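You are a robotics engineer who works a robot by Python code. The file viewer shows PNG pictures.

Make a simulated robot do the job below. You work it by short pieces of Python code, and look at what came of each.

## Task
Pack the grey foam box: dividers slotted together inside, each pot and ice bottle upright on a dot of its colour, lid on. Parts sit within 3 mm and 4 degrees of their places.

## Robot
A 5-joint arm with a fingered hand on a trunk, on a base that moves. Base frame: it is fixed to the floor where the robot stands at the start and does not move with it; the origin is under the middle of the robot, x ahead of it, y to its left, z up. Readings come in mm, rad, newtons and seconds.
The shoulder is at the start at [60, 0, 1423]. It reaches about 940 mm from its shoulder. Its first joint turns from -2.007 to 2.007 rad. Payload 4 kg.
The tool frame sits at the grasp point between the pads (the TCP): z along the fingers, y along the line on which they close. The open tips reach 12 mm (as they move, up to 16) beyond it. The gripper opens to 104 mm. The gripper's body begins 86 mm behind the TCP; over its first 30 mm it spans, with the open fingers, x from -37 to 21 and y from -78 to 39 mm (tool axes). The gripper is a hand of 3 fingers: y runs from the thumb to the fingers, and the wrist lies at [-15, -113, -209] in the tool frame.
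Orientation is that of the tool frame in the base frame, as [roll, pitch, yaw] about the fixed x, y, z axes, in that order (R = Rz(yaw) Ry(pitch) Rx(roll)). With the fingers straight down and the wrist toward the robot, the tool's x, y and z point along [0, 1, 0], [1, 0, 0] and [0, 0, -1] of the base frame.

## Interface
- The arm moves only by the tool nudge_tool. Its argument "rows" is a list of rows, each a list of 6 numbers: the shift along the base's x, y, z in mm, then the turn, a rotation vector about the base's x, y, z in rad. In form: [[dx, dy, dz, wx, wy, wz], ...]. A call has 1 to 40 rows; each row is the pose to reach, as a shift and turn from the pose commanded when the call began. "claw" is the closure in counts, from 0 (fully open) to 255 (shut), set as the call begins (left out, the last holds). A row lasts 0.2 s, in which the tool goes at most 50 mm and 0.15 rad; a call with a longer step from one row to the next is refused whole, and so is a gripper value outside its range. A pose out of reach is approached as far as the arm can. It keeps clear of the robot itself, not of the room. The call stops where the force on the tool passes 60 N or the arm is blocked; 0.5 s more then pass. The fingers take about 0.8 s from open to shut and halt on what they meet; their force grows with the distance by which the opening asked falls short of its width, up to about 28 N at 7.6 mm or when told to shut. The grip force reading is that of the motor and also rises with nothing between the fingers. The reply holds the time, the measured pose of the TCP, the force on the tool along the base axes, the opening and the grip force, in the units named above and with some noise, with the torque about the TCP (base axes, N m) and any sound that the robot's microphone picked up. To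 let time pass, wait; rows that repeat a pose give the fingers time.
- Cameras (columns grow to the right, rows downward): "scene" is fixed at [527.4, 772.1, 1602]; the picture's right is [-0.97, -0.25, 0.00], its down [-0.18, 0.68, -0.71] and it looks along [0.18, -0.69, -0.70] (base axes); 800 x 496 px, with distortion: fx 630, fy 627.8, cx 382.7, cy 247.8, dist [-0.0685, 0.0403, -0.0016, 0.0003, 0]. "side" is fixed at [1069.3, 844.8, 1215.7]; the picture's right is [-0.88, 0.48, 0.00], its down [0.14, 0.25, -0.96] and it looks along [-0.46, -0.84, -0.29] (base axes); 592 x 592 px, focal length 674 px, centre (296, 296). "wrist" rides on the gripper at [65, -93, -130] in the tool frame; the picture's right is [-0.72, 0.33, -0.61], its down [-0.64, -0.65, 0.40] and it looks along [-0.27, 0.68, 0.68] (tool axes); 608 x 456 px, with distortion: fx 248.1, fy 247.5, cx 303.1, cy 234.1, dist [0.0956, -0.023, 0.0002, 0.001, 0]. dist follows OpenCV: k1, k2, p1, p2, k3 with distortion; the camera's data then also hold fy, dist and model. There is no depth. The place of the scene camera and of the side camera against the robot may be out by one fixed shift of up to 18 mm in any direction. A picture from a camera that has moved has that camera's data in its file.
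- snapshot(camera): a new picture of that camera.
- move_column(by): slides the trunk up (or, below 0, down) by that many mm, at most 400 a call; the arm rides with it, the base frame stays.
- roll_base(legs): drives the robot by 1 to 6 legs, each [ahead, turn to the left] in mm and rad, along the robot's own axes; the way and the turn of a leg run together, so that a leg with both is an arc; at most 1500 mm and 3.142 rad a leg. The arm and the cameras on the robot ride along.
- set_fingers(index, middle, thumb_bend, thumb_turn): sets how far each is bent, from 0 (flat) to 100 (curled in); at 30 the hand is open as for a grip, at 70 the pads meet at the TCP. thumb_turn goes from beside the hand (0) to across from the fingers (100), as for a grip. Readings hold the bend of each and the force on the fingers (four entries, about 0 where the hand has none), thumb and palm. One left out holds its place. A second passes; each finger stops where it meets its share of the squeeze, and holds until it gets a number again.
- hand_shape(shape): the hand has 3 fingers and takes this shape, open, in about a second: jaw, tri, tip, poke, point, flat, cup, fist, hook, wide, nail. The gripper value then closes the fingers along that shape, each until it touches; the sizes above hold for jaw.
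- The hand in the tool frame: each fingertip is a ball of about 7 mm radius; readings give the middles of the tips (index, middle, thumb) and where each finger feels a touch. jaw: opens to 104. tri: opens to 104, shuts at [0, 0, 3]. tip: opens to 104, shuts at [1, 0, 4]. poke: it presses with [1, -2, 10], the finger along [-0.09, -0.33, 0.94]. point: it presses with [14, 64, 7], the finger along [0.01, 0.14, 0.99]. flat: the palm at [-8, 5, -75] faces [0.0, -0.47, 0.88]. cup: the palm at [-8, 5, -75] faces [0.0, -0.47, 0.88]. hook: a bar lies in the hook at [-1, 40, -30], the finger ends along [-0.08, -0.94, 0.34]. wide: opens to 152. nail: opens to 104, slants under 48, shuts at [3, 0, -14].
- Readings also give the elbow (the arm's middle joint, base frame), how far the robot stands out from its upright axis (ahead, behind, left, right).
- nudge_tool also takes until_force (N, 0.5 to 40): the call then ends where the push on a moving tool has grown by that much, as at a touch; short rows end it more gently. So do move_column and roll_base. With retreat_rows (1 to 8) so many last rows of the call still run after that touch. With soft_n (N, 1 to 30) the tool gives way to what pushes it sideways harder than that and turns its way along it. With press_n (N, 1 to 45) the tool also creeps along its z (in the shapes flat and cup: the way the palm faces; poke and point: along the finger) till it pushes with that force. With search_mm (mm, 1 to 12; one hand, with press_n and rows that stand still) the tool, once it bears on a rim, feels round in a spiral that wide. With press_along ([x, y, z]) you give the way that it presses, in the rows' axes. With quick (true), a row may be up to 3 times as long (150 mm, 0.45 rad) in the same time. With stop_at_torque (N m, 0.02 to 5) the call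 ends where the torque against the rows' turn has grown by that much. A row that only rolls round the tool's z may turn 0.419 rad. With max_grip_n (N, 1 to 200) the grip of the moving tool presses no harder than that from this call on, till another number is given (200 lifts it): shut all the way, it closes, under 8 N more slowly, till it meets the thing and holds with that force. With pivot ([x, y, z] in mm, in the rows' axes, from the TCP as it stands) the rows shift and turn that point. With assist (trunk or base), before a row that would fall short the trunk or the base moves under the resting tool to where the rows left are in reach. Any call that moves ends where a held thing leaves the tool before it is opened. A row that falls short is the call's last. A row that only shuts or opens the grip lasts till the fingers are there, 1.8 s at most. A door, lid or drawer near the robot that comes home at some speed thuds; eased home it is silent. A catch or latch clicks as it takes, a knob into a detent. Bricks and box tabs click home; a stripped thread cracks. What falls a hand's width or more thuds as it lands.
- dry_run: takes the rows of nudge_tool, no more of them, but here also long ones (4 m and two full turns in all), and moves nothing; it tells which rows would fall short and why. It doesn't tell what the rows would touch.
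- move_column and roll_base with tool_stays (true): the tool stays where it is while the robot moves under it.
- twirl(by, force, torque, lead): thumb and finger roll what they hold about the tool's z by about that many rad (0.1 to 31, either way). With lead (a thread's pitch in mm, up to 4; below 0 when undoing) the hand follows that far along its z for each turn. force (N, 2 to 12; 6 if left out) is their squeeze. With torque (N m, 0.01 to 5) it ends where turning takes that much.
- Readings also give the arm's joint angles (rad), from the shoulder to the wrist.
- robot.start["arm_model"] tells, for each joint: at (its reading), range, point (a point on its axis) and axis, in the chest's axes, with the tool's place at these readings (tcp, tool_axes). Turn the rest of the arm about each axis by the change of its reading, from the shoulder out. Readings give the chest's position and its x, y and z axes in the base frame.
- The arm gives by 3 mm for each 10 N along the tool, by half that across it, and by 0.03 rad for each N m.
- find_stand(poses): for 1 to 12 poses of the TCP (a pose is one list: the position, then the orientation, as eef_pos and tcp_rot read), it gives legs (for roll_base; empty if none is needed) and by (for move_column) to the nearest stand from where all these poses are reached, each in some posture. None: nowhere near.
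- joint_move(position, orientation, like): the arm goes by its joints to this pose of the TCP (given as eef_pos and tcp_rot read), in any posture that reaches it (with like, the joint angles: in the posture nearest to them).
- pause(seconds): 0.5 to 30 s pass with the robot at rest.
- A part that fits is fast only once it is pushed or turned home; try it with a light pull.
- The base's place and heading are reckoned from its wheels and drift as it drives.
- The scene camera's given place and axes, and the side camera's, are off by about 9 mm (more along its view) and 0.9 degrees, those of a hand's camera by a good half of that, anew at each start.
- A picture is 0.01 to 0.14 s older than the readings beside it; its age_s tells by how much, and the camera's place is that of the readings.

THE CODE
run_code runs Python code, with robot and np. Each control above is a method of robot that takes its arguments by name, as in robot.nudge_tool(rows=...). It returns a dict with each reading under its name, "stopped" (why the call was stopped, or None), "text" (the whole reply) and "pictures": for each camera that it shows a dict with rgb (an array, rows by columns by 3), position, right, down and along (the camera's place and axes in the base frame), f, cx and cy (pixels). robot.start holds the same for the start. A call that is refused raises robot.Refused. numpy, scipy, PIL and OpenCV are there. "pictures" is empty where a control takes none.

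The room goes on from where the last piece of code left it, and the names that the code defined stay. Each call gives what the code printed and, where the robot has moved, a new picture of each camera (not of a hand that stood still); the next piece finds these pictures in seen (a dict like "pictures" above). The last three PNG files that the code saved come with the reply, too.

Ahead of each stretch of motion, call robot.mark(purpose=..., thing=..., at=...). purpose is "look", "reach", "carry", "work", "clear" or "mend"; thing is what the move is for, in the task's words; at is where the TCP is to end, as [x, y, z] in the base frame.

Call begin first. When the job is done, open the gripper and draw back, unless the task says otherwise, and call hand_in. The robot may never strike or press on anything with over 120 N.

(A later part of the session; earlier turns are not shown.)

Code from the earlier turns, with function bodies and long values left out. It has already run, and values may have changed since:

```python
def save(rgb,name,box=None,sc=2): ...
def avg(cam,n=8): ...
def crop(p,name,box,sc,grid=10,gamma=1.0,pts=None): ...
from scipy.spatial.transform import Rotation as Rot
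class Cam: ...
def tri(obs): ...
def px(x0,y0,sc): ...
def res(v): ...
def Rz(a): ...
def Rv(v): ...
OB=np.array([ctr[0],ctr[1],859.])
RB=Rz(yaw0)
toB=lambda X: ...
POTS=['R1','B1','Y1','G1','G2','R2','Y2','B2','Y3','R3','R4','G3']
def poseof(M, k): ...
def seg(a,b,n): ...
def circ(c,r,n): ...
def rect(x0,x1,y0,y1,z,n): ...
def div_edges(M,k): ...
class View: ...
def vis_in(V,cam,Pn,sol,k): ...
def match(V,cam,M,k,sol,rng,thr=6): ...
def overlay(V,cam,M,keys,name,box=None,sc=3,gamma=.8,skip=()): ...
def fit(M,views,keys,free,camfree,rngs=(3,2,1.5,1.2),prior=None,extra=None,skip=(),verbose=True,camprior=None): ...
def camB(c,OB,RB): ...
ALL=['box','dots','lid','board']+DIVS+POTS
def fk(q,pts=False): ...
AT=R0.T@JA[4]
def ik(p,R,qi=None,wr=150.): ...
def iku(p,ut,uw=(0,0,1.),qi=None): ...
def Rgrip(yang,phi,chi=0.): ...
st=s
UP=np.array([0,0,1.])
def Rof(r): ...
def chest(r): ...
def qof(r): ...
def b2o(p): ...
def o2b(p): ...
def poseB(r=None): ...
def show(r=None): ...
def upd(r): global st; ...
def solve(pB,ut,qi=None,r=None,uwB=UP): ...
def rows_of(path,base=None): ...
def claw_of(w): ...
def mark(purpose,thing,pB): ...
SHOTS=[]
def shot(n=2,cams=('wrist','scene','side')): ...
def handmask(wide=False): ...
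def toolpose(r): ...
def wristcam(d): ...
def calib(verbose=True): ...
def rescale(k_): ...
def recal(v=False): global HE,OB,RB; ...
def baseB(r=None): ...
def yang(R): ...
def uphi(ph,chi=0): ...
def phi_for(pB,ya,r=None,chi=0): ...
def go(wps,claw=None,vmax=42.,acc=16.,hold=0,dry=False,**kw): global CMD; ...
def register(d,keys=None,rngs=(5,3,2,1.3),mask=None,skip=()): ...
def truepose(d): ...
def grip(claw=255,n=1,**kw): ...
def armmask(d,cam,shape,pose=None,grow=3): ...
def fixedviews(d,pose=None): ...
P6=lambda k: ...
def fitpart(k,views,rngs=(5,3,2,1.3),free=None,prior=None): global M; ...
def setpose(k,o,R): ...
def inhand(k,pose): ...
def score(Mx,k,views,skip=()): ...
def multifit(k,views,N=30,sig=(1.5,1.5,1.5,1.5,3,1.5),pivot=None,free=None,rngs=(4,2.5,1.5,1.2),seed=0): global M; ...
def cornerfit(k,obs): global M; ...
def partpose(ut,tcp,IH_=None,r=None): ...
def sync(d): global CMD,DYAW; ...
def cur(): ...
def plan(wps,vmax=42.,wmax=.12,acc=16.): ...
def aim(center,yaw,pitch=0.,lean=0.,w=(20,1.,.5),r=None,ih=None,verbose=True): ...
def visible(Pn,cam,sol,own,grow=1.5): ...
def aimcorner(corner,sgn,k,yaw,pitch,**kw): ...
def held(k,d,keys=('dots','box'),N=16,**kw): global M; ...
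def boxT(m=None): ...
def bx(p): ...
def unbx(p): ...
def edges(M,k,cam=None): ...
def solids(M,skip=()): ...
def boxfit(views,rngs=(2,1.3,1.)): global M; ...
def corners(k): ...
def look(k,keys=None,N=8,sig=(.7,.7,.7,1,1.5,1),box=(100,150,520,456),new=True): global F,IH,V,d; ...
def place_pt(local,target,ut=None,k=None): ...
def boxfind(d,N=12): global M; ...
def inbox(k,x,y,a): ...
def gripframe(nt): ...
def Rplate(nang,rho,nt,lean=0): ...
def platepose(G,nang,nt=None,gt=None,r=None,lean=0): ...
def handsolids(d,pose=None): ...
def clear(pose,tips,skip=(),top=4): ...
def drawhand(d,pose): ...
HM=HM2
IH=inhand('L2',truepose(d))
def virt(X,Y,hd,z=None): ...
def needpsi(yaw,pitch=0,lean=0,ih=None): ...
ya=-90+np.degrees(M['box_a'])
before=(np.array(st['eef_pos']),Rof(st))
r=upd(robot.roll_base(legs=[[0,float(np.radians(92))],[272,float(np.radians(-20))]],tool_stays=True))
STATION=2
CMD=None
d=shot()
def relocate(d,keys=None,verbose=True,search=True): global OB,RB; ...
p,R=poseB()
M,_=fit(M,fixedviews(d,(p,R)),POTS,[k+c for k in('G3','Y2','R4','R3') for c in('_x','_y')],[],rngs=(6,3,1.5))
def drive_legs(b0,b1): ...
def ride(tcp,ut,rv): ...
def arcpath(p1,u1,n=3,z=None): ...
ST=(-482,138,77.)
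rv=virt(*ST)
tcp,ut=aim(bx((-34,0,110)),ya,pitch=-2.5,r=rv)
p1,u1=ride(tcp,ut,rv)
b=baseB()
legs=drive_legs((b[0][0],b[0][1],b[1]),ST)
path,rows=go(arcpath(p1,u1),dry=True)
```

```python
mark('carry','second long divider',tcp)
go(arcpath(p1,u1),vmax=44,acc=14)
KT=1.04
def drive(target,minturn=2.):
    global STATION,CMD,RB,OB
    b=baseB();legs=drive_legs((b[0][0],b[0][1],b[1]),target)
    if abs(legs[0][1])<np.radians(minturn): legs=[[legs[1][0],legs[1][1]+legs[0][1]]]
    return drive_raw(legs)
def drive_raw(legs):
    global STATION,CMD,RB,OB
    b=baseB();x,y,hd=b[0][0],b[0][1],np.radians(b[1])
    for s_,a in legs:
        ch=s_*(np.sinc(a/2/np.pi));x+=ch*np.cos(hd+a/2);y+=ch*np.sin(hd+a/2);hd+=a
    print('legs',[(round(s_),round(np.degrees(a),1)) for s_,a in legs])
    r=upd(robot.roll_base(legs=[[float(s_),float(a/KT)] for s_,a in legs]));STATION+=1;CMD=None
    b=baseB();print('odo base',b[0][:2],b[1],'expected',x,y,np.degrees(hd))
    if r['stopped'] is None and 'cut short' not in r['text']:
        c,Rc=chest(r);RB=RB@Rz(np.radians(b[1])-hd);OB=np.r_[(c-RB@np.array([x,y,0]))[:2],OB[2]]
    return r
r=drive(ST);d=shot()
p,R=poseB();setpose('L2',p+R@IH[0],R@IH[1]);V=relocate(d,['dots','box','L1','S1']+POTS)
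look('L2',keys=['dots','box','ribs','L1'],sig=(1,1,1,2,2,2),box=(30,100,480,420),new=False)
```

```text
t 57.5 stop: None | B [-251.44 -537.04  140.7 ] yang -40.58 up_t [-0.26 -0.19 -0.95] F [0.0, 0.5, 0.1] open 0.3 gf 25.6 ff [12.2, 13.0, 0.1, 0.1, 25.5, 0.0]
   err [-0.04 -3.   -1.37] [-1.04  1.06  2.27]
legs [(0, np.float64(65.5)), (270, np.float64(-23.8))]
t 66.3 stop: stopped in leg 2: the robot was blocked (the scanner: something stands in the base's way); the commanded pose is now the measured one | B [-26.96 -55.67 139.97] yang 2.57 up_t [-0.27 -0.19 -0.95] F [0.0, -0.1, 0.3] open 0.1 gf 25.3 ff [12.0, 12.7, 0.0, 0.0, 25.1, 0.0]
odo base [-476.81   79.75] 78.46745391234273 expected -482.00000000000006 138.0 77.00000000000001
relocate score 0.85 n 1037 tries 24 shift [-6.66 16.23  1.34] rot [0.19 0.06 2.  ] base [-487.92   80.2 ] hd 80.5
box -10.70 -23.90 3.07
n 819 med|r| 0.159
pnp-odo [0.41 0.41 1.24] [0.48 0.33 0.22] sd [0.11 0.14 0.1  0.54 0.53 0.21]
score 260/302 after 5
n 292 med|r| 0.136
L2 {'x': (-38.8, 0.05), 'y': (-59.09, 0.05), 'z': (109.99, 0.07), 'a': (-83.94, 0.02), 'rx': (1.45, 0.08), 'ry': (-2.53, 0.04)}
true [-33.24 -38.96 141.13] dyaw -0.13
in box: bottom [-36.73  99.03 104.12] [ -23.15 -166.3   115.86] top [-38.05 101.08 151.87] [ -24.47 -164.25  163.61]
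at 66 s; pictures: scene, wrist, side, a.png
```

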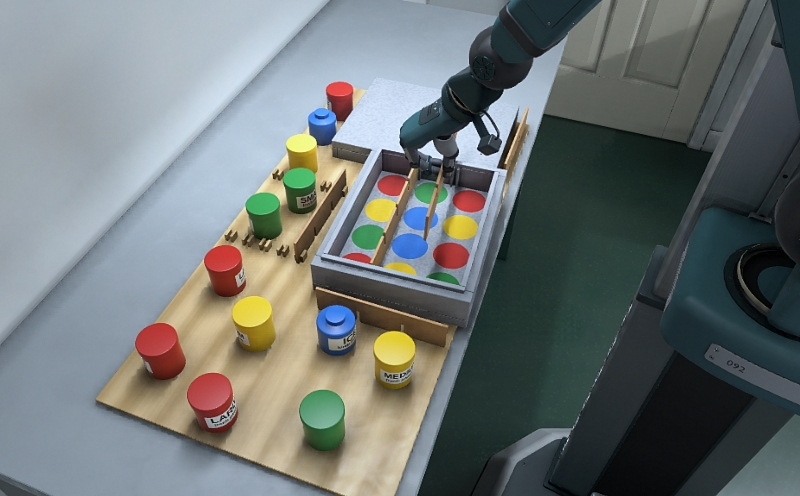

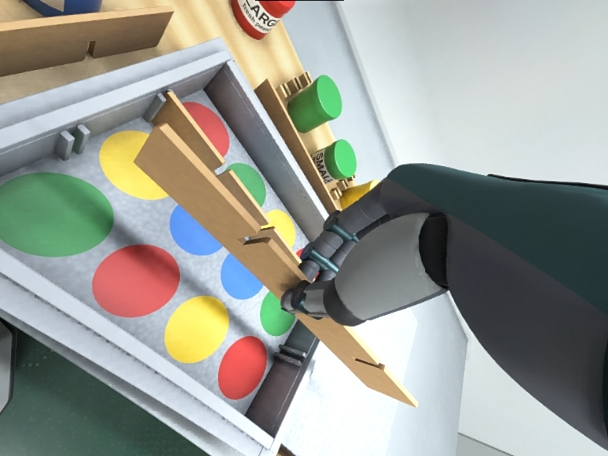

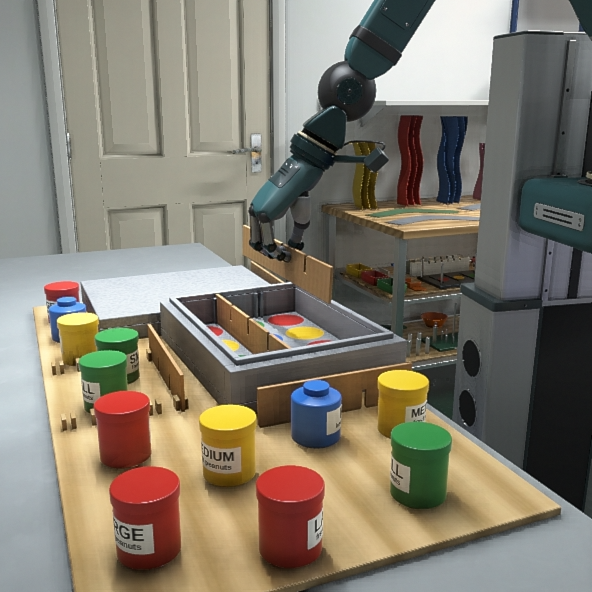

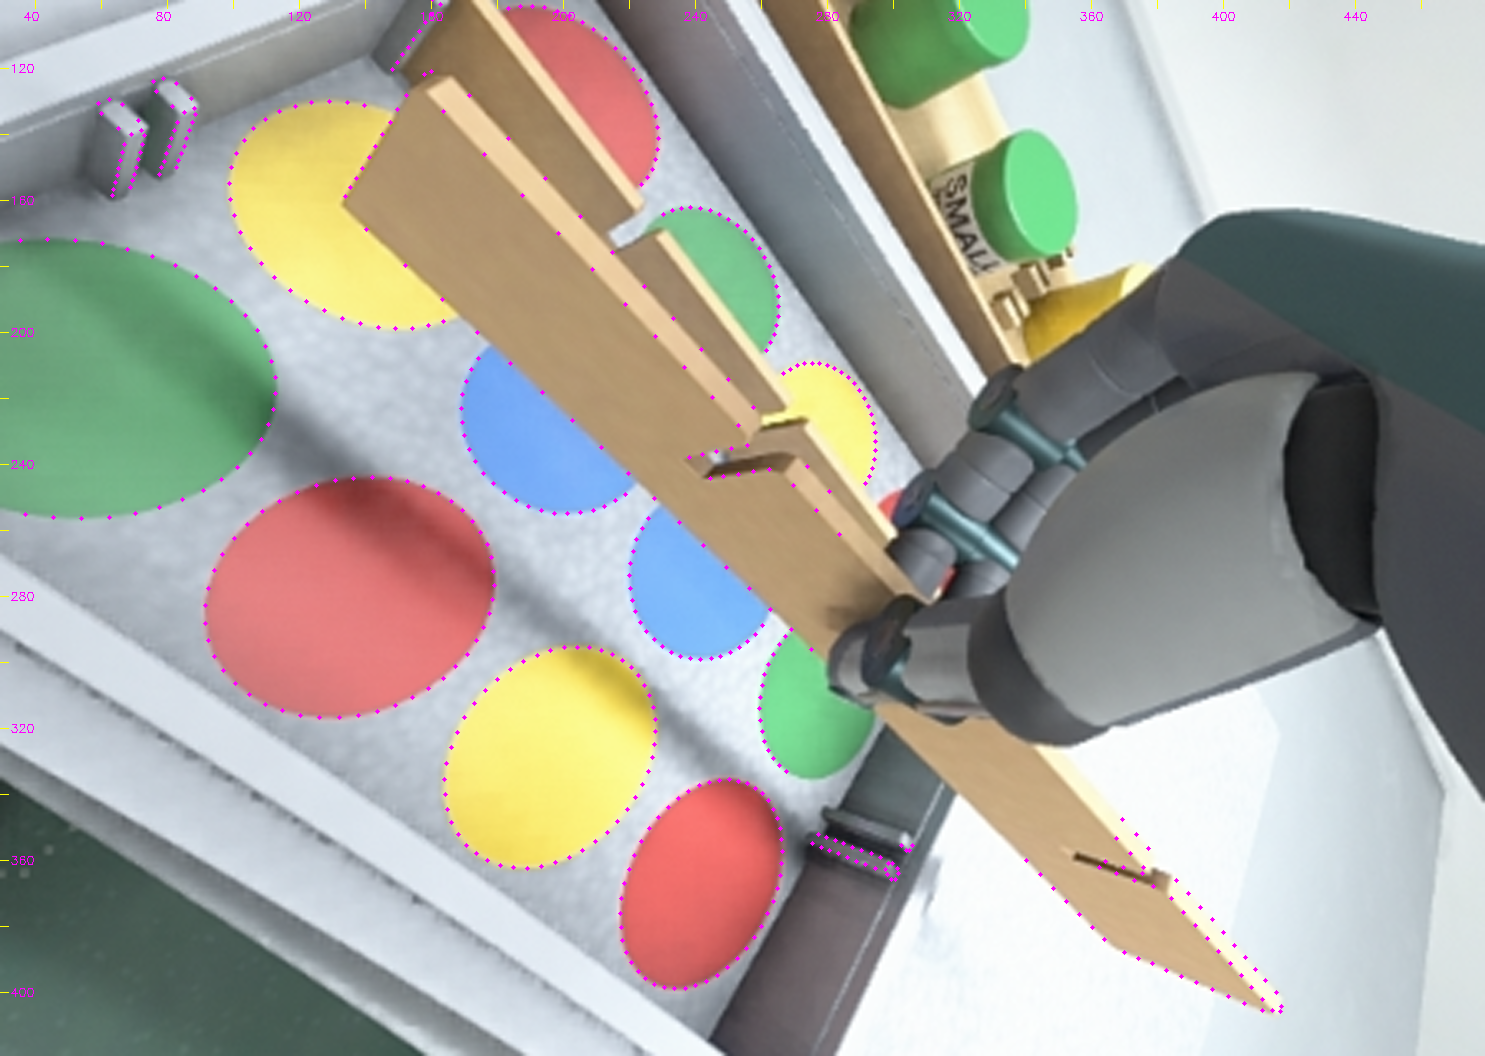

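```python
ya=-90+np.degrees(M['box_a']);L=M['LL']/2
tcp,ut=aimcorner(bx((-34,-132.3,70)),1,'L2',ya,2.0,w=(20,1,1))
mark('carry','second long divider',tcp)
go([(tcp+[0,0,12],ut),(tcp,ut)],vmax=16,acc=8,hold=1)
look('L2',keys=['dots','box','ribs','L1'],box=(30,60,480,420))
crop(SHOTS[-2]['wrist'],'b.png',(0,260,260,456),5,gamma=.5)
```

```text
aim tcp [-37.08  -7.55 106.04] lean,pitch [-0.14  1.63] yaw err -0.00 q [ 1.72  0.5   2.16  0.02 -0.45] e 0.00
t 67.9 stop: None | B [-37.97  -7.53 106.55] yang 2.53 up_t [-0.19 -0.21 -0.96] F [-0.7, -0.1, 0.0] open 0.1 gf 25.1 ff [12.1, 12.9, 0.0, 0.1, 25.1, 0.0]
   err [-0.89  0.01  0.52] [ 2.06 -0.4  -2.05]
box -10.71 -23.88 3.08
n 690 med|r| 0.163
pnp-odo [ 1.05 -0.36 -0.69] [-0.79  1.68 -0.55] sd [0.11 0.11 0.11 0.5  0.57 0.2 ]
score 261/290 after 5
n 284 med|r| 0.145
L2 {'x': (-44.87, 0.05), 'y': (-25.6, 0.05), 'z': (73.62, 0.08), 'a': (-87.08, 0.02), 'rx': (-0.19, 0.08), 'ry': (1.63, 0.05)}
true [-37.18  -8.03 105.81] dyaw 0.01
in box: bottom [-33.83 133.03  77.4 ] [ -34.58 -132.8    69.85] top [-33.68 131.67 125.19] [ -34.43 -134.16  117.64]
at 68 s; pictures: scene, wrist, side, a.png, b.png
```

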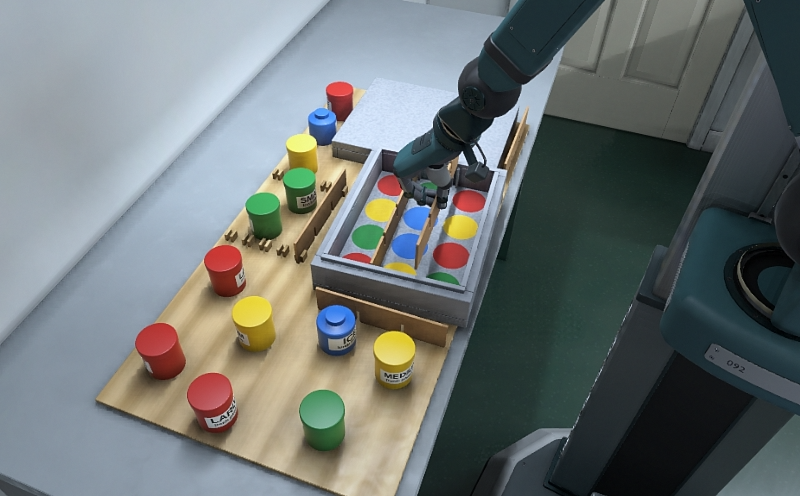

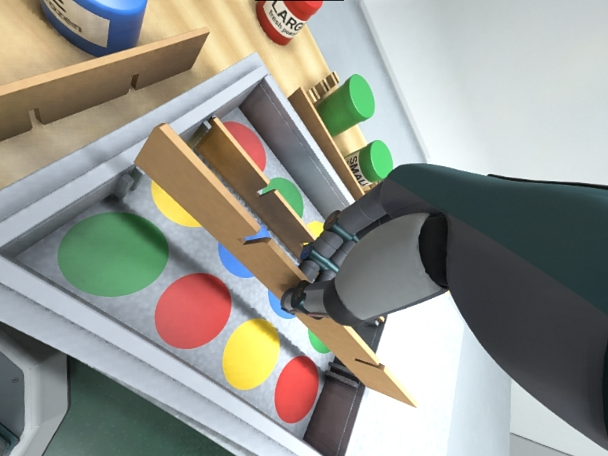

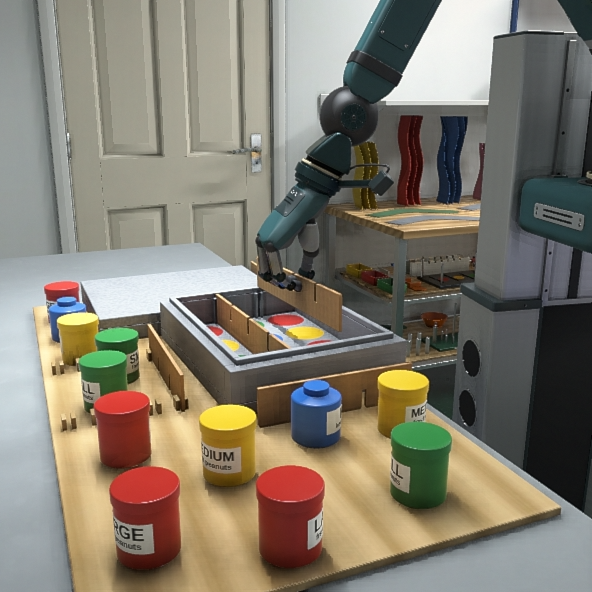

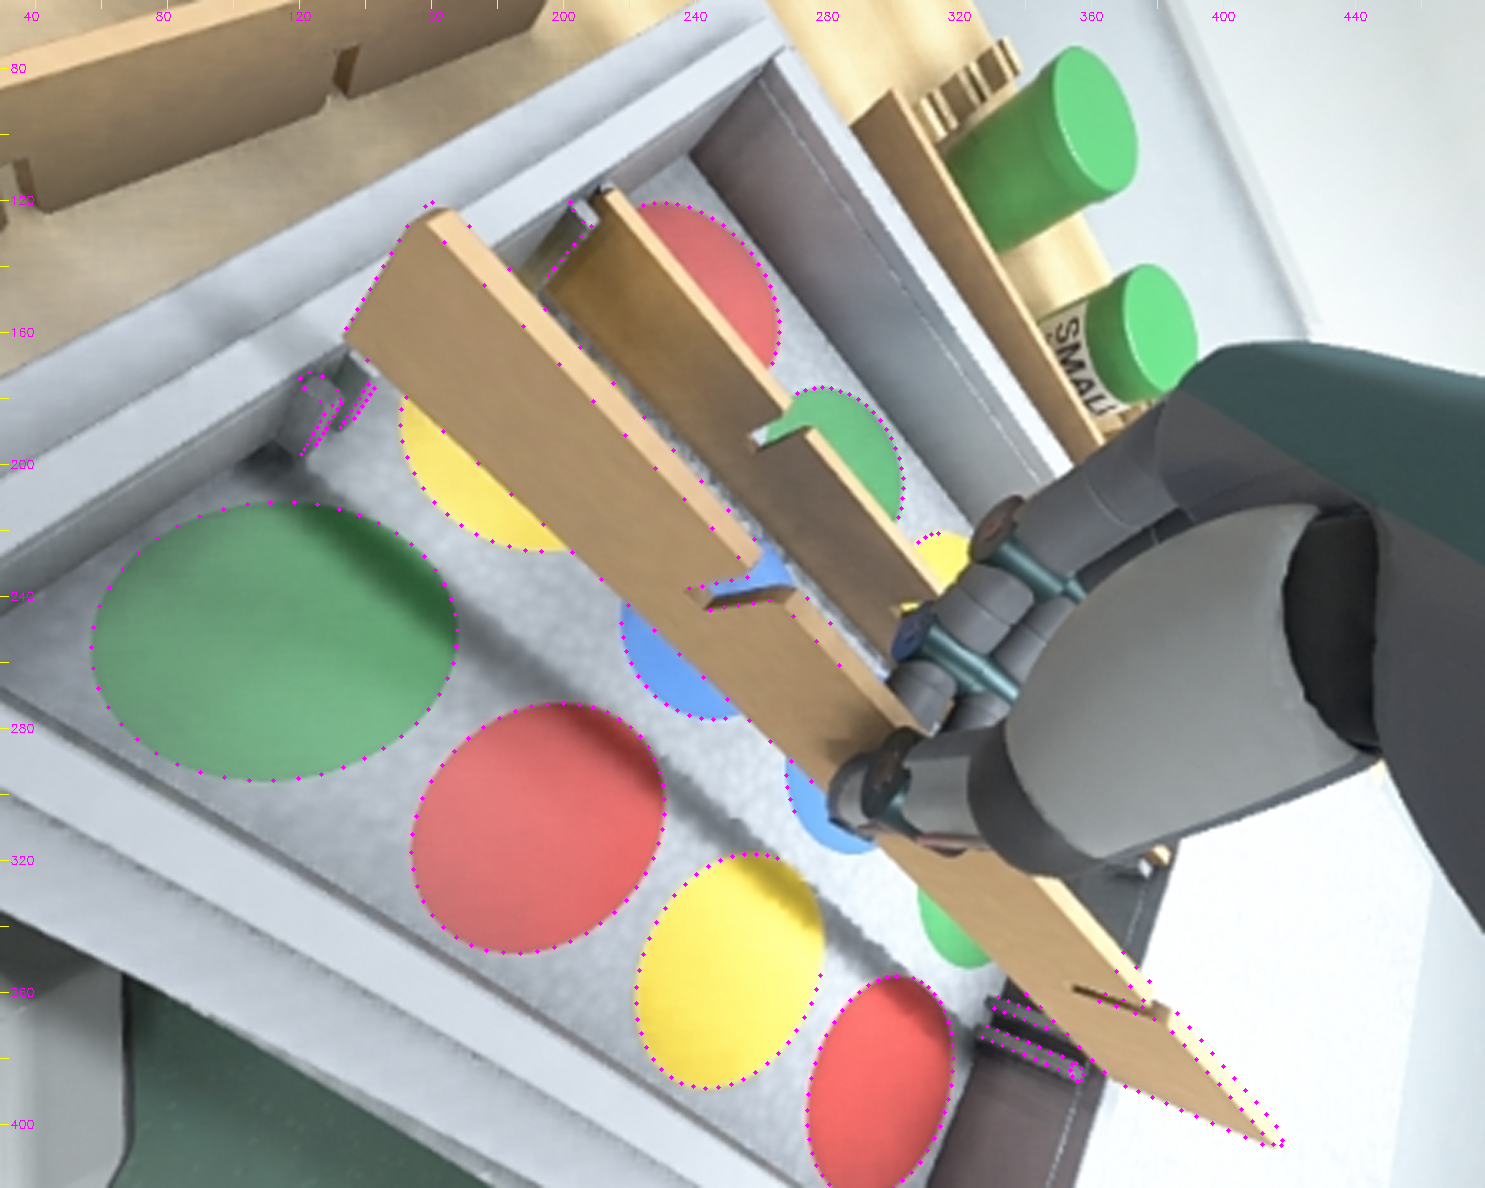

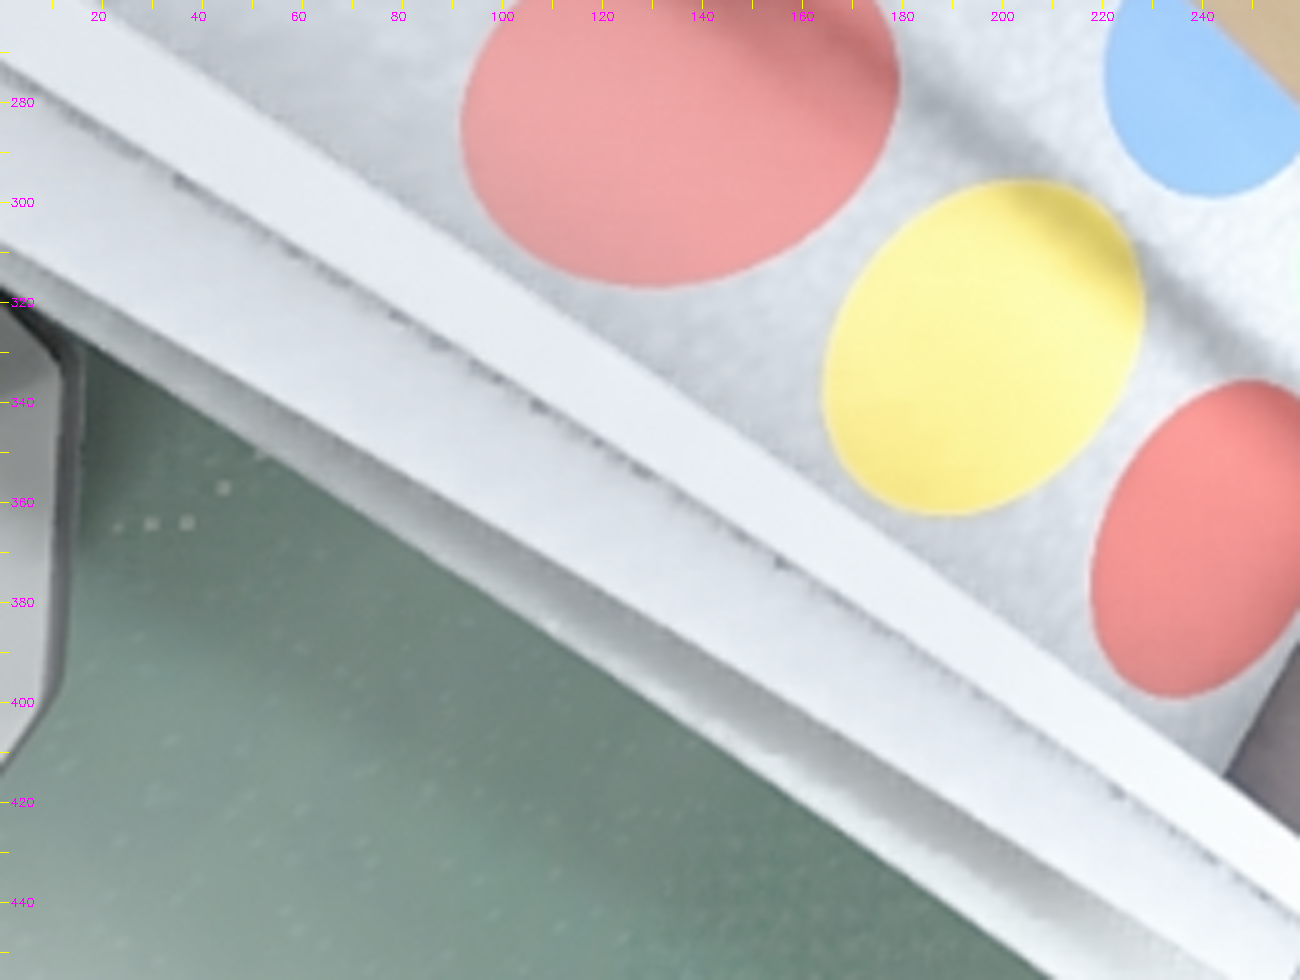

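```python
p0_,_=cur();dv=boxT()[1]@[.3,.2,0]
go([(p0_+dv+[0,0,-2],None),(p0_+dv+[0,0,-25],None)],vmax=5,acc=3,until_force=4)
look('L2',keys=['dots','box','ribs','L1'],box=(30,60,480,420))
```

```text
t 69.8 stop: None | B [-37.78  -7.31  81.25] yang 2.53 up_t [-0.19 -0.21 -0.96] F [0.3, -0.9, -0.3] open 0.1 gf 25.5 ff [12.1, 13.0, 0.0, 0.1, 25.3, 0.1]
   err [-0.89  0.51  0.45] [ 0.79 -1.68  0.18]
box -10.72 -23.75 3.06
n 661 med|r| 0.197
pnp-odo [ 1.48  0.07 -0.54] [-0.33  1.23 -0.26] sd [0.09 0.09 0.09 0.41 0.5  0.21]
score 230/261 after 5
n 253 med|r| 0.144
L2 {'x': (-44.17, 0.06), 'y': (-24.87, 0.06), 'z': (48.48, 0.08), 'a': (-87.12, 0.02), 'rx': (-0.12, 0.08), 'ry': (1.59, 0.05)}
true [-36.48  -7.3   80.66] dyaw -0.02
in box: bottom [-33.03 133.59  52.17] [ -33.88 -132.24   44.8 ] top [-32.93 132.27  99.96] [ -33.78 -133.57   92.6 ]
at 70 s; pictures: scene, wrist, side, a.png
```

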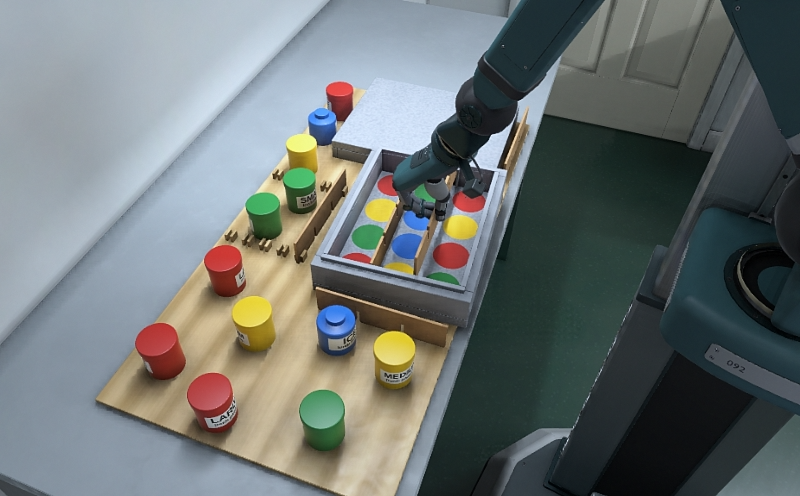

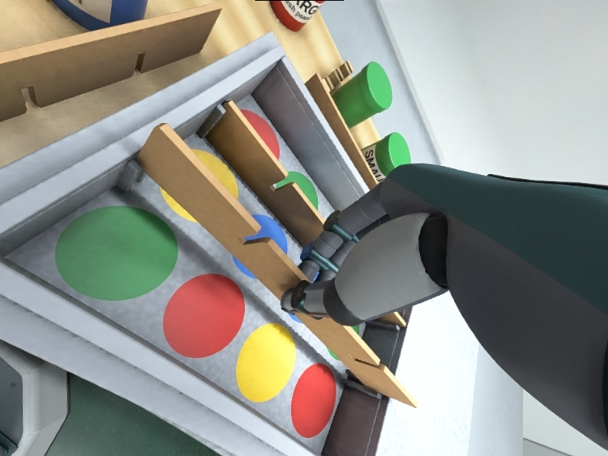

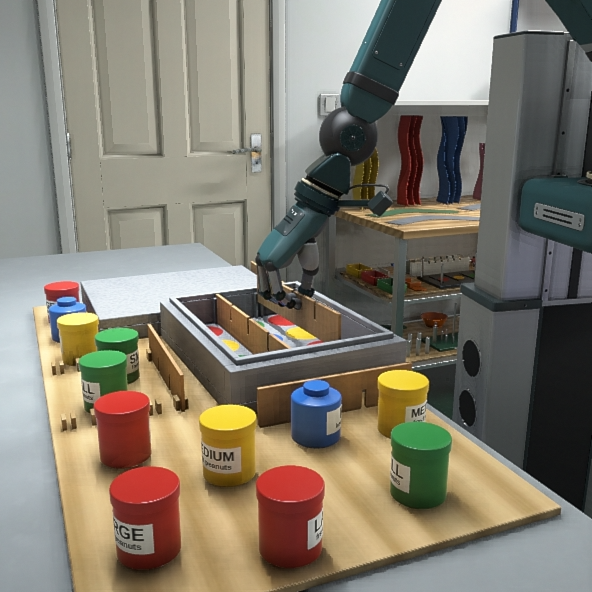

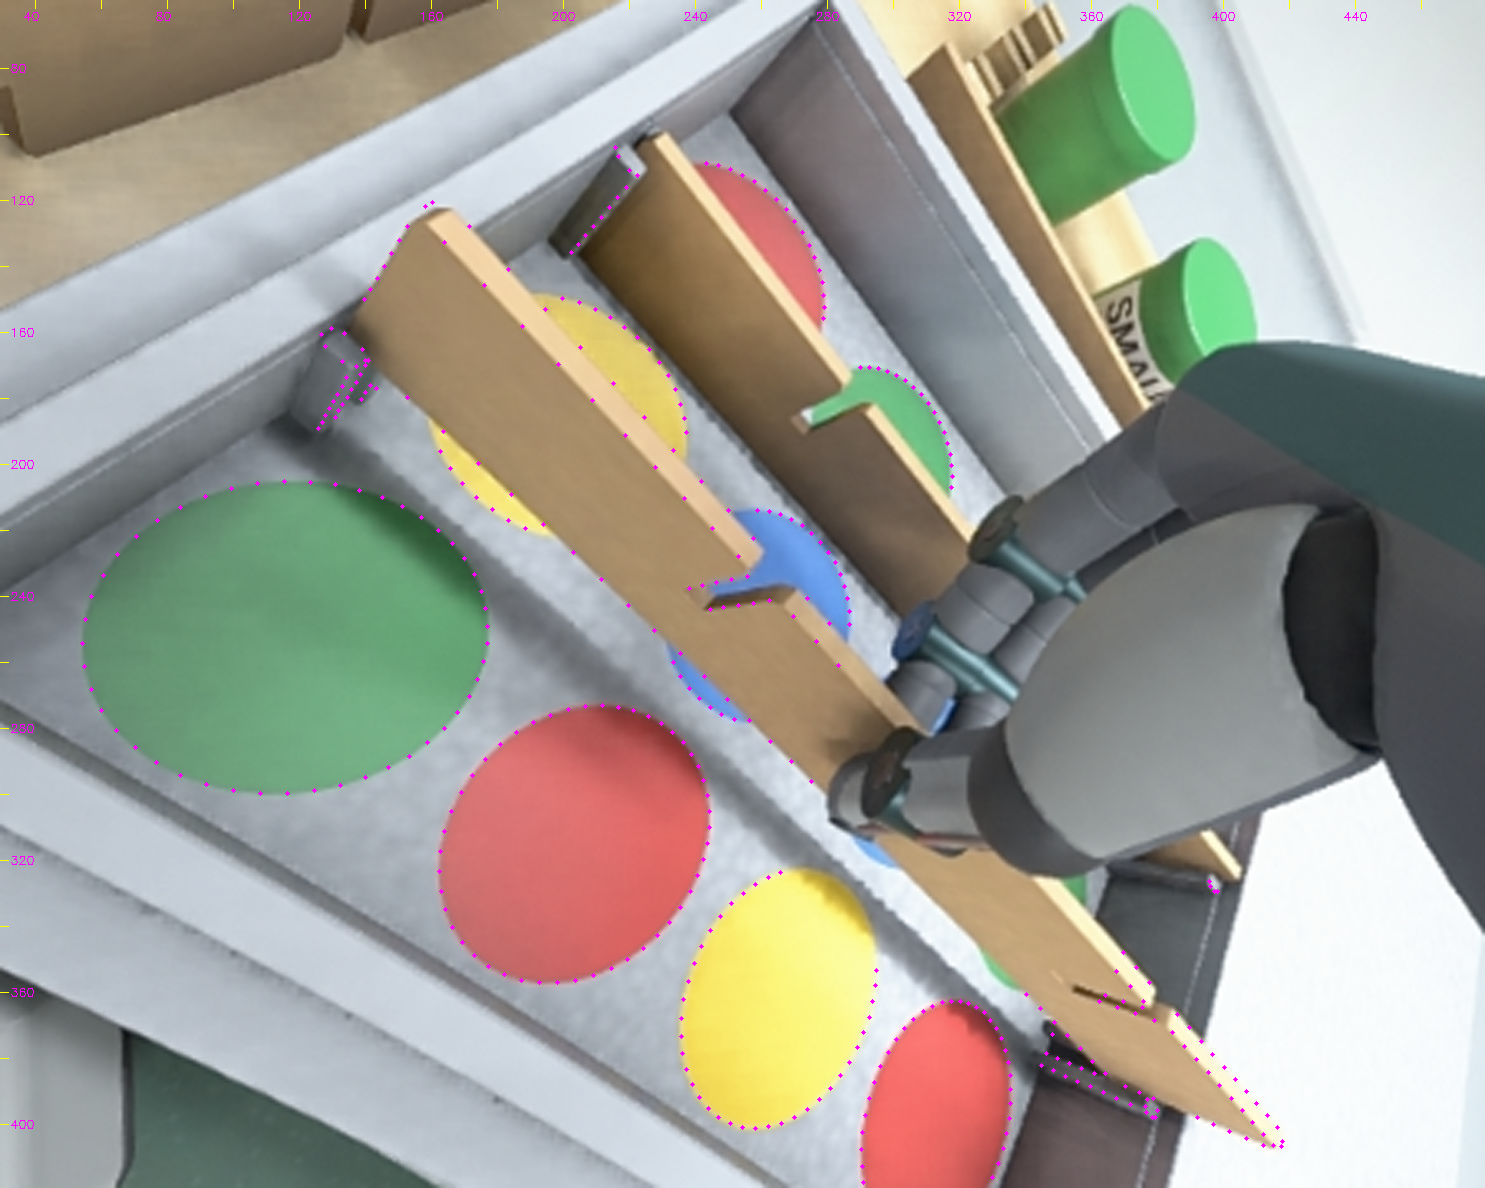

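```python
p0_,_=cur();Rb_=boxT()[1]
go([(p0_+Rb_@[-.5,-.1,-10],None),(p0_+Rb_@[-.5,-.1,-26],None),(p0_+Rb_@[-.5,.4,-32],None)],vmax=5,acc=3,until_force=5)
inbox('L2',-34,0,-np.pi/2);look('L2',keys=['dots','box','ribs','L1'],box=(30,60,480,420))
```

```text
t 71.9 stop: None | B [-38.01  -7.56  50.25] yang 2.67 up_t [-0.19 -0.21 -0.96] F [-0.1, 0.5, 1.0] open 0.1 gf 25.6 ff [11.2, 14.5, 0.1, 0.1, 25.9, 0.0]
   err [-1.01 -0.63  1.6 ] [ 0.5  -3.18  1.96]
box -11.12 -23.76 3.05
n 598 med|r| 0.242
pnp-odo [ 0.95  0.56 -0.73] [-0.65  3.25 -2.23] sd [0.07 0.06 0.07 0.32 0.46 0.22]
score 174/187 after 5
n 185 med|r| 0.115
L2 {'x': (-45.19, 0.07), 'y': (-25.83, 0.1), 'z': (17.82, 0.1), 'a': (-87.14, 0.03), 'rx': (0.19, 0.09), 'ry': (-0.03, 0.07)}
true [-37.67  -7.25  49.34] dyaw 0.04
in box: bottom [-33.71 132.71  17.75] [ -34.56 -133.22   17.89] top [-33.88 132.74  65.56] [ -34.72 -133.2    65.7 ]
at 72 s; pictures: scene, wrist, side, a.png
```

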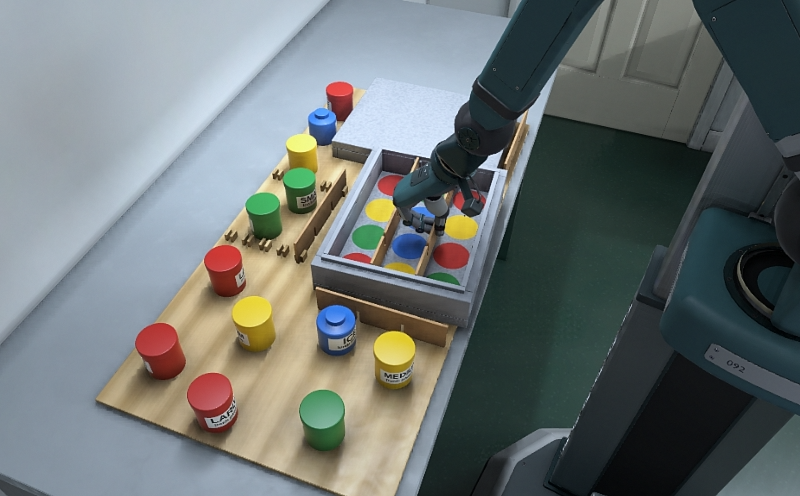

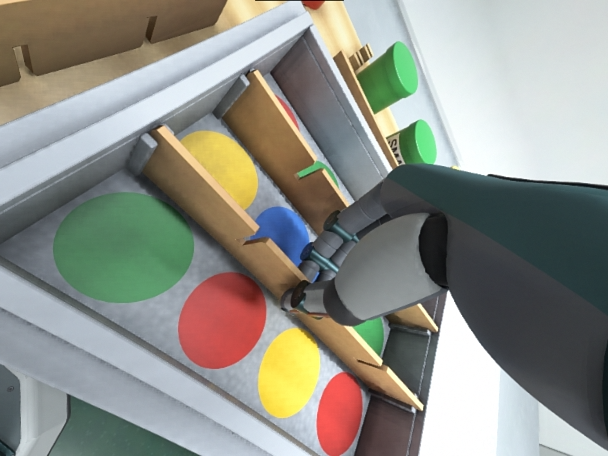

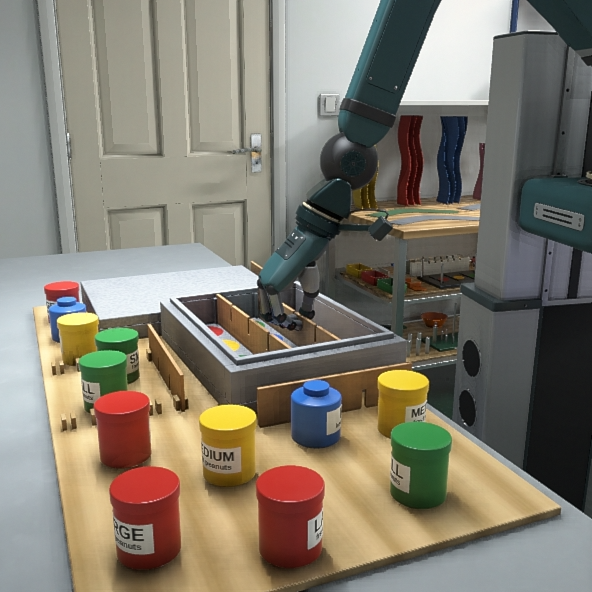

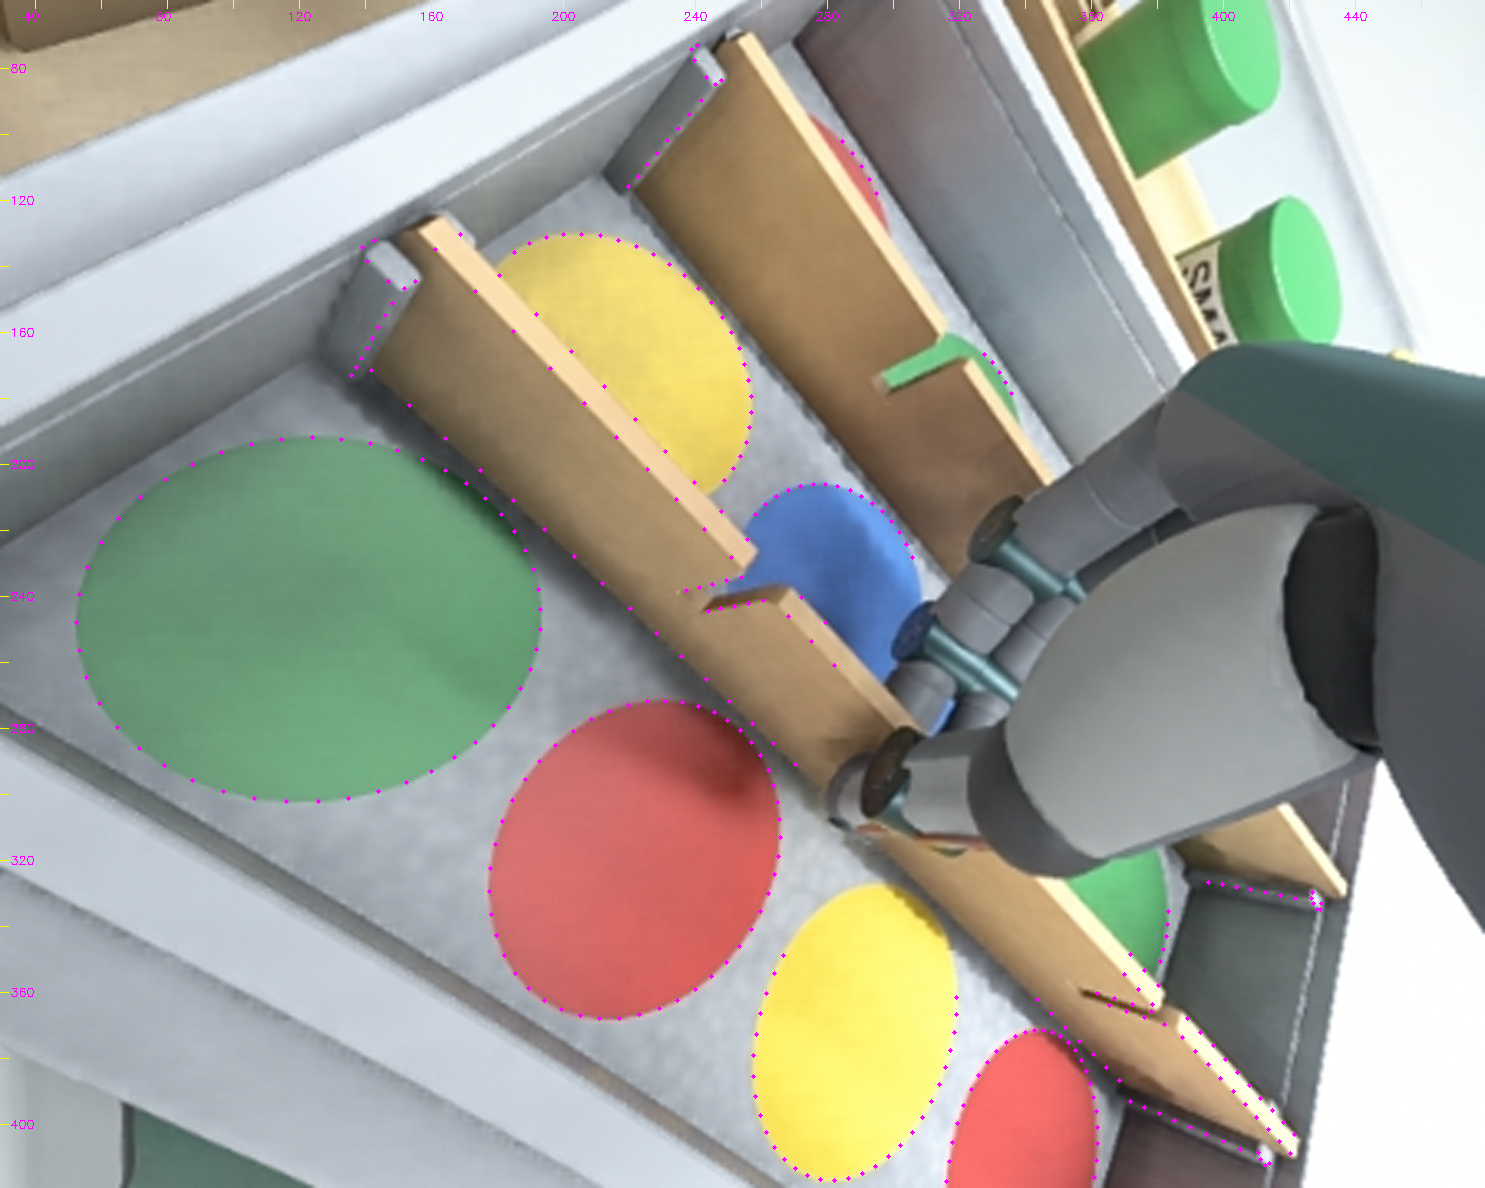

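```python
p0_,R0_=cur();mark('clear','second long divider',p0_+[0,0,70])
r=upd(robot.set_fingers(index=73,middle=73,thumb_bend=38));print(r['fingertips'])
b=baseB();legs=[[-140,np.radians(-14.5)]]
x,y,hd=b[0][0],b[0][1],np.radians(b[1]);x+=-140*np.cos(hd-.1265);y+=-140*np.sin(hd-.1265);rv=virt(x,y,b[1]-14.5);print(x,y)
ulid=uphi(-8,4)
p1,u1=ride((-15,-312,105),ulid,rv);print(p1)
go([(p0_+[0,0,32],None),(p1,u1)],vmax=30,acc=14)
mark('reach','lid',(-15,-312,105))
r=drive_raw(legs);d=shot();V=relocate(d,['dots','box','L1','L2']+POTS);sync(d);F=fixedviews(d);boxfit(F)
ks=['lid','S3'];M,_=fit(M,[V]+F,ks,[k+c for k in ks for c in('_x','_y','_a')],[],rngs=(3,2,1.5,1.2))
for k in ks: print(k,np.array([M[k+'_x'],M[k+'_y'],np.degrees(M[k+'_a'])]))
overlay(V,V.cam,M,ALL,'a.png',(0,0,608,456),2.4)
```

```text
t 73.1 stop: None | B [-37.91  -7.54  50.15] yang 2.53 up_t [-0.19 -0.21 -0.96] F [-0.4, 0.8, -0.1] open 35.5 gf 0.0 ff [0.1, 0.1, 0.1, 0.1, 0.1, 0.1]
[[6.0, -0.1, -0.6], [-9.5, 0.8, -2.1], [-8.4, -49.3, 1.4]]
-528.3532967947801 -53.83720138693519
ride q [ 1.73  0.68  1.83  0.03 -0.25] e 0.0
[ 74.31 -41.16 105.56]
t 75.1 stop: None | B [ 72.52 -42.01 103.37] yang -6.90 up_t [-0.14 -0.07 -0.99] F [-0.3, 0.8, -0.4] open 35.7 gf 0.1 ff [0.0, 0.1, 0.0, 0.0, 0.0, 0.0]
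   err [-1.79 -0.85 -2.19] [-3.47 -0.88  4.1 ]
legs [(-140, np.float64(-14.5))]
t 76.9 stop: None | B [ -12.61 -306.49  103.61] yang -20.81 up_t [-0.14 -0.07 -0.99] F [0.4, 0.2, -0.3] open 35.7 gf 0.0 ff [0.0, 0.1, 0.0, 0.0, 0.1, 0.1]
odo base [-526.89  -57.72] 66.66741372391665 expected -528.1350754966024 -53.56028610226967 65.961048596434
relocate score 0.80 n 210 tries 1 shift [ 2.87 -1.58  1.  ] rot [-0.04  0.01  0.23] base [-526.66  -57.18] hd 66.2
true [ -14.46 -310.19  104.61] dyaw -0.28
box -11.33 -23.90 3.06
n 687 med|r| 0.167
lid [  54.82 -300.62   90.68]
S3 [-113.72 -313.52   89.49]
at 77 s; pictures: scene, wrist, side, a.png
```

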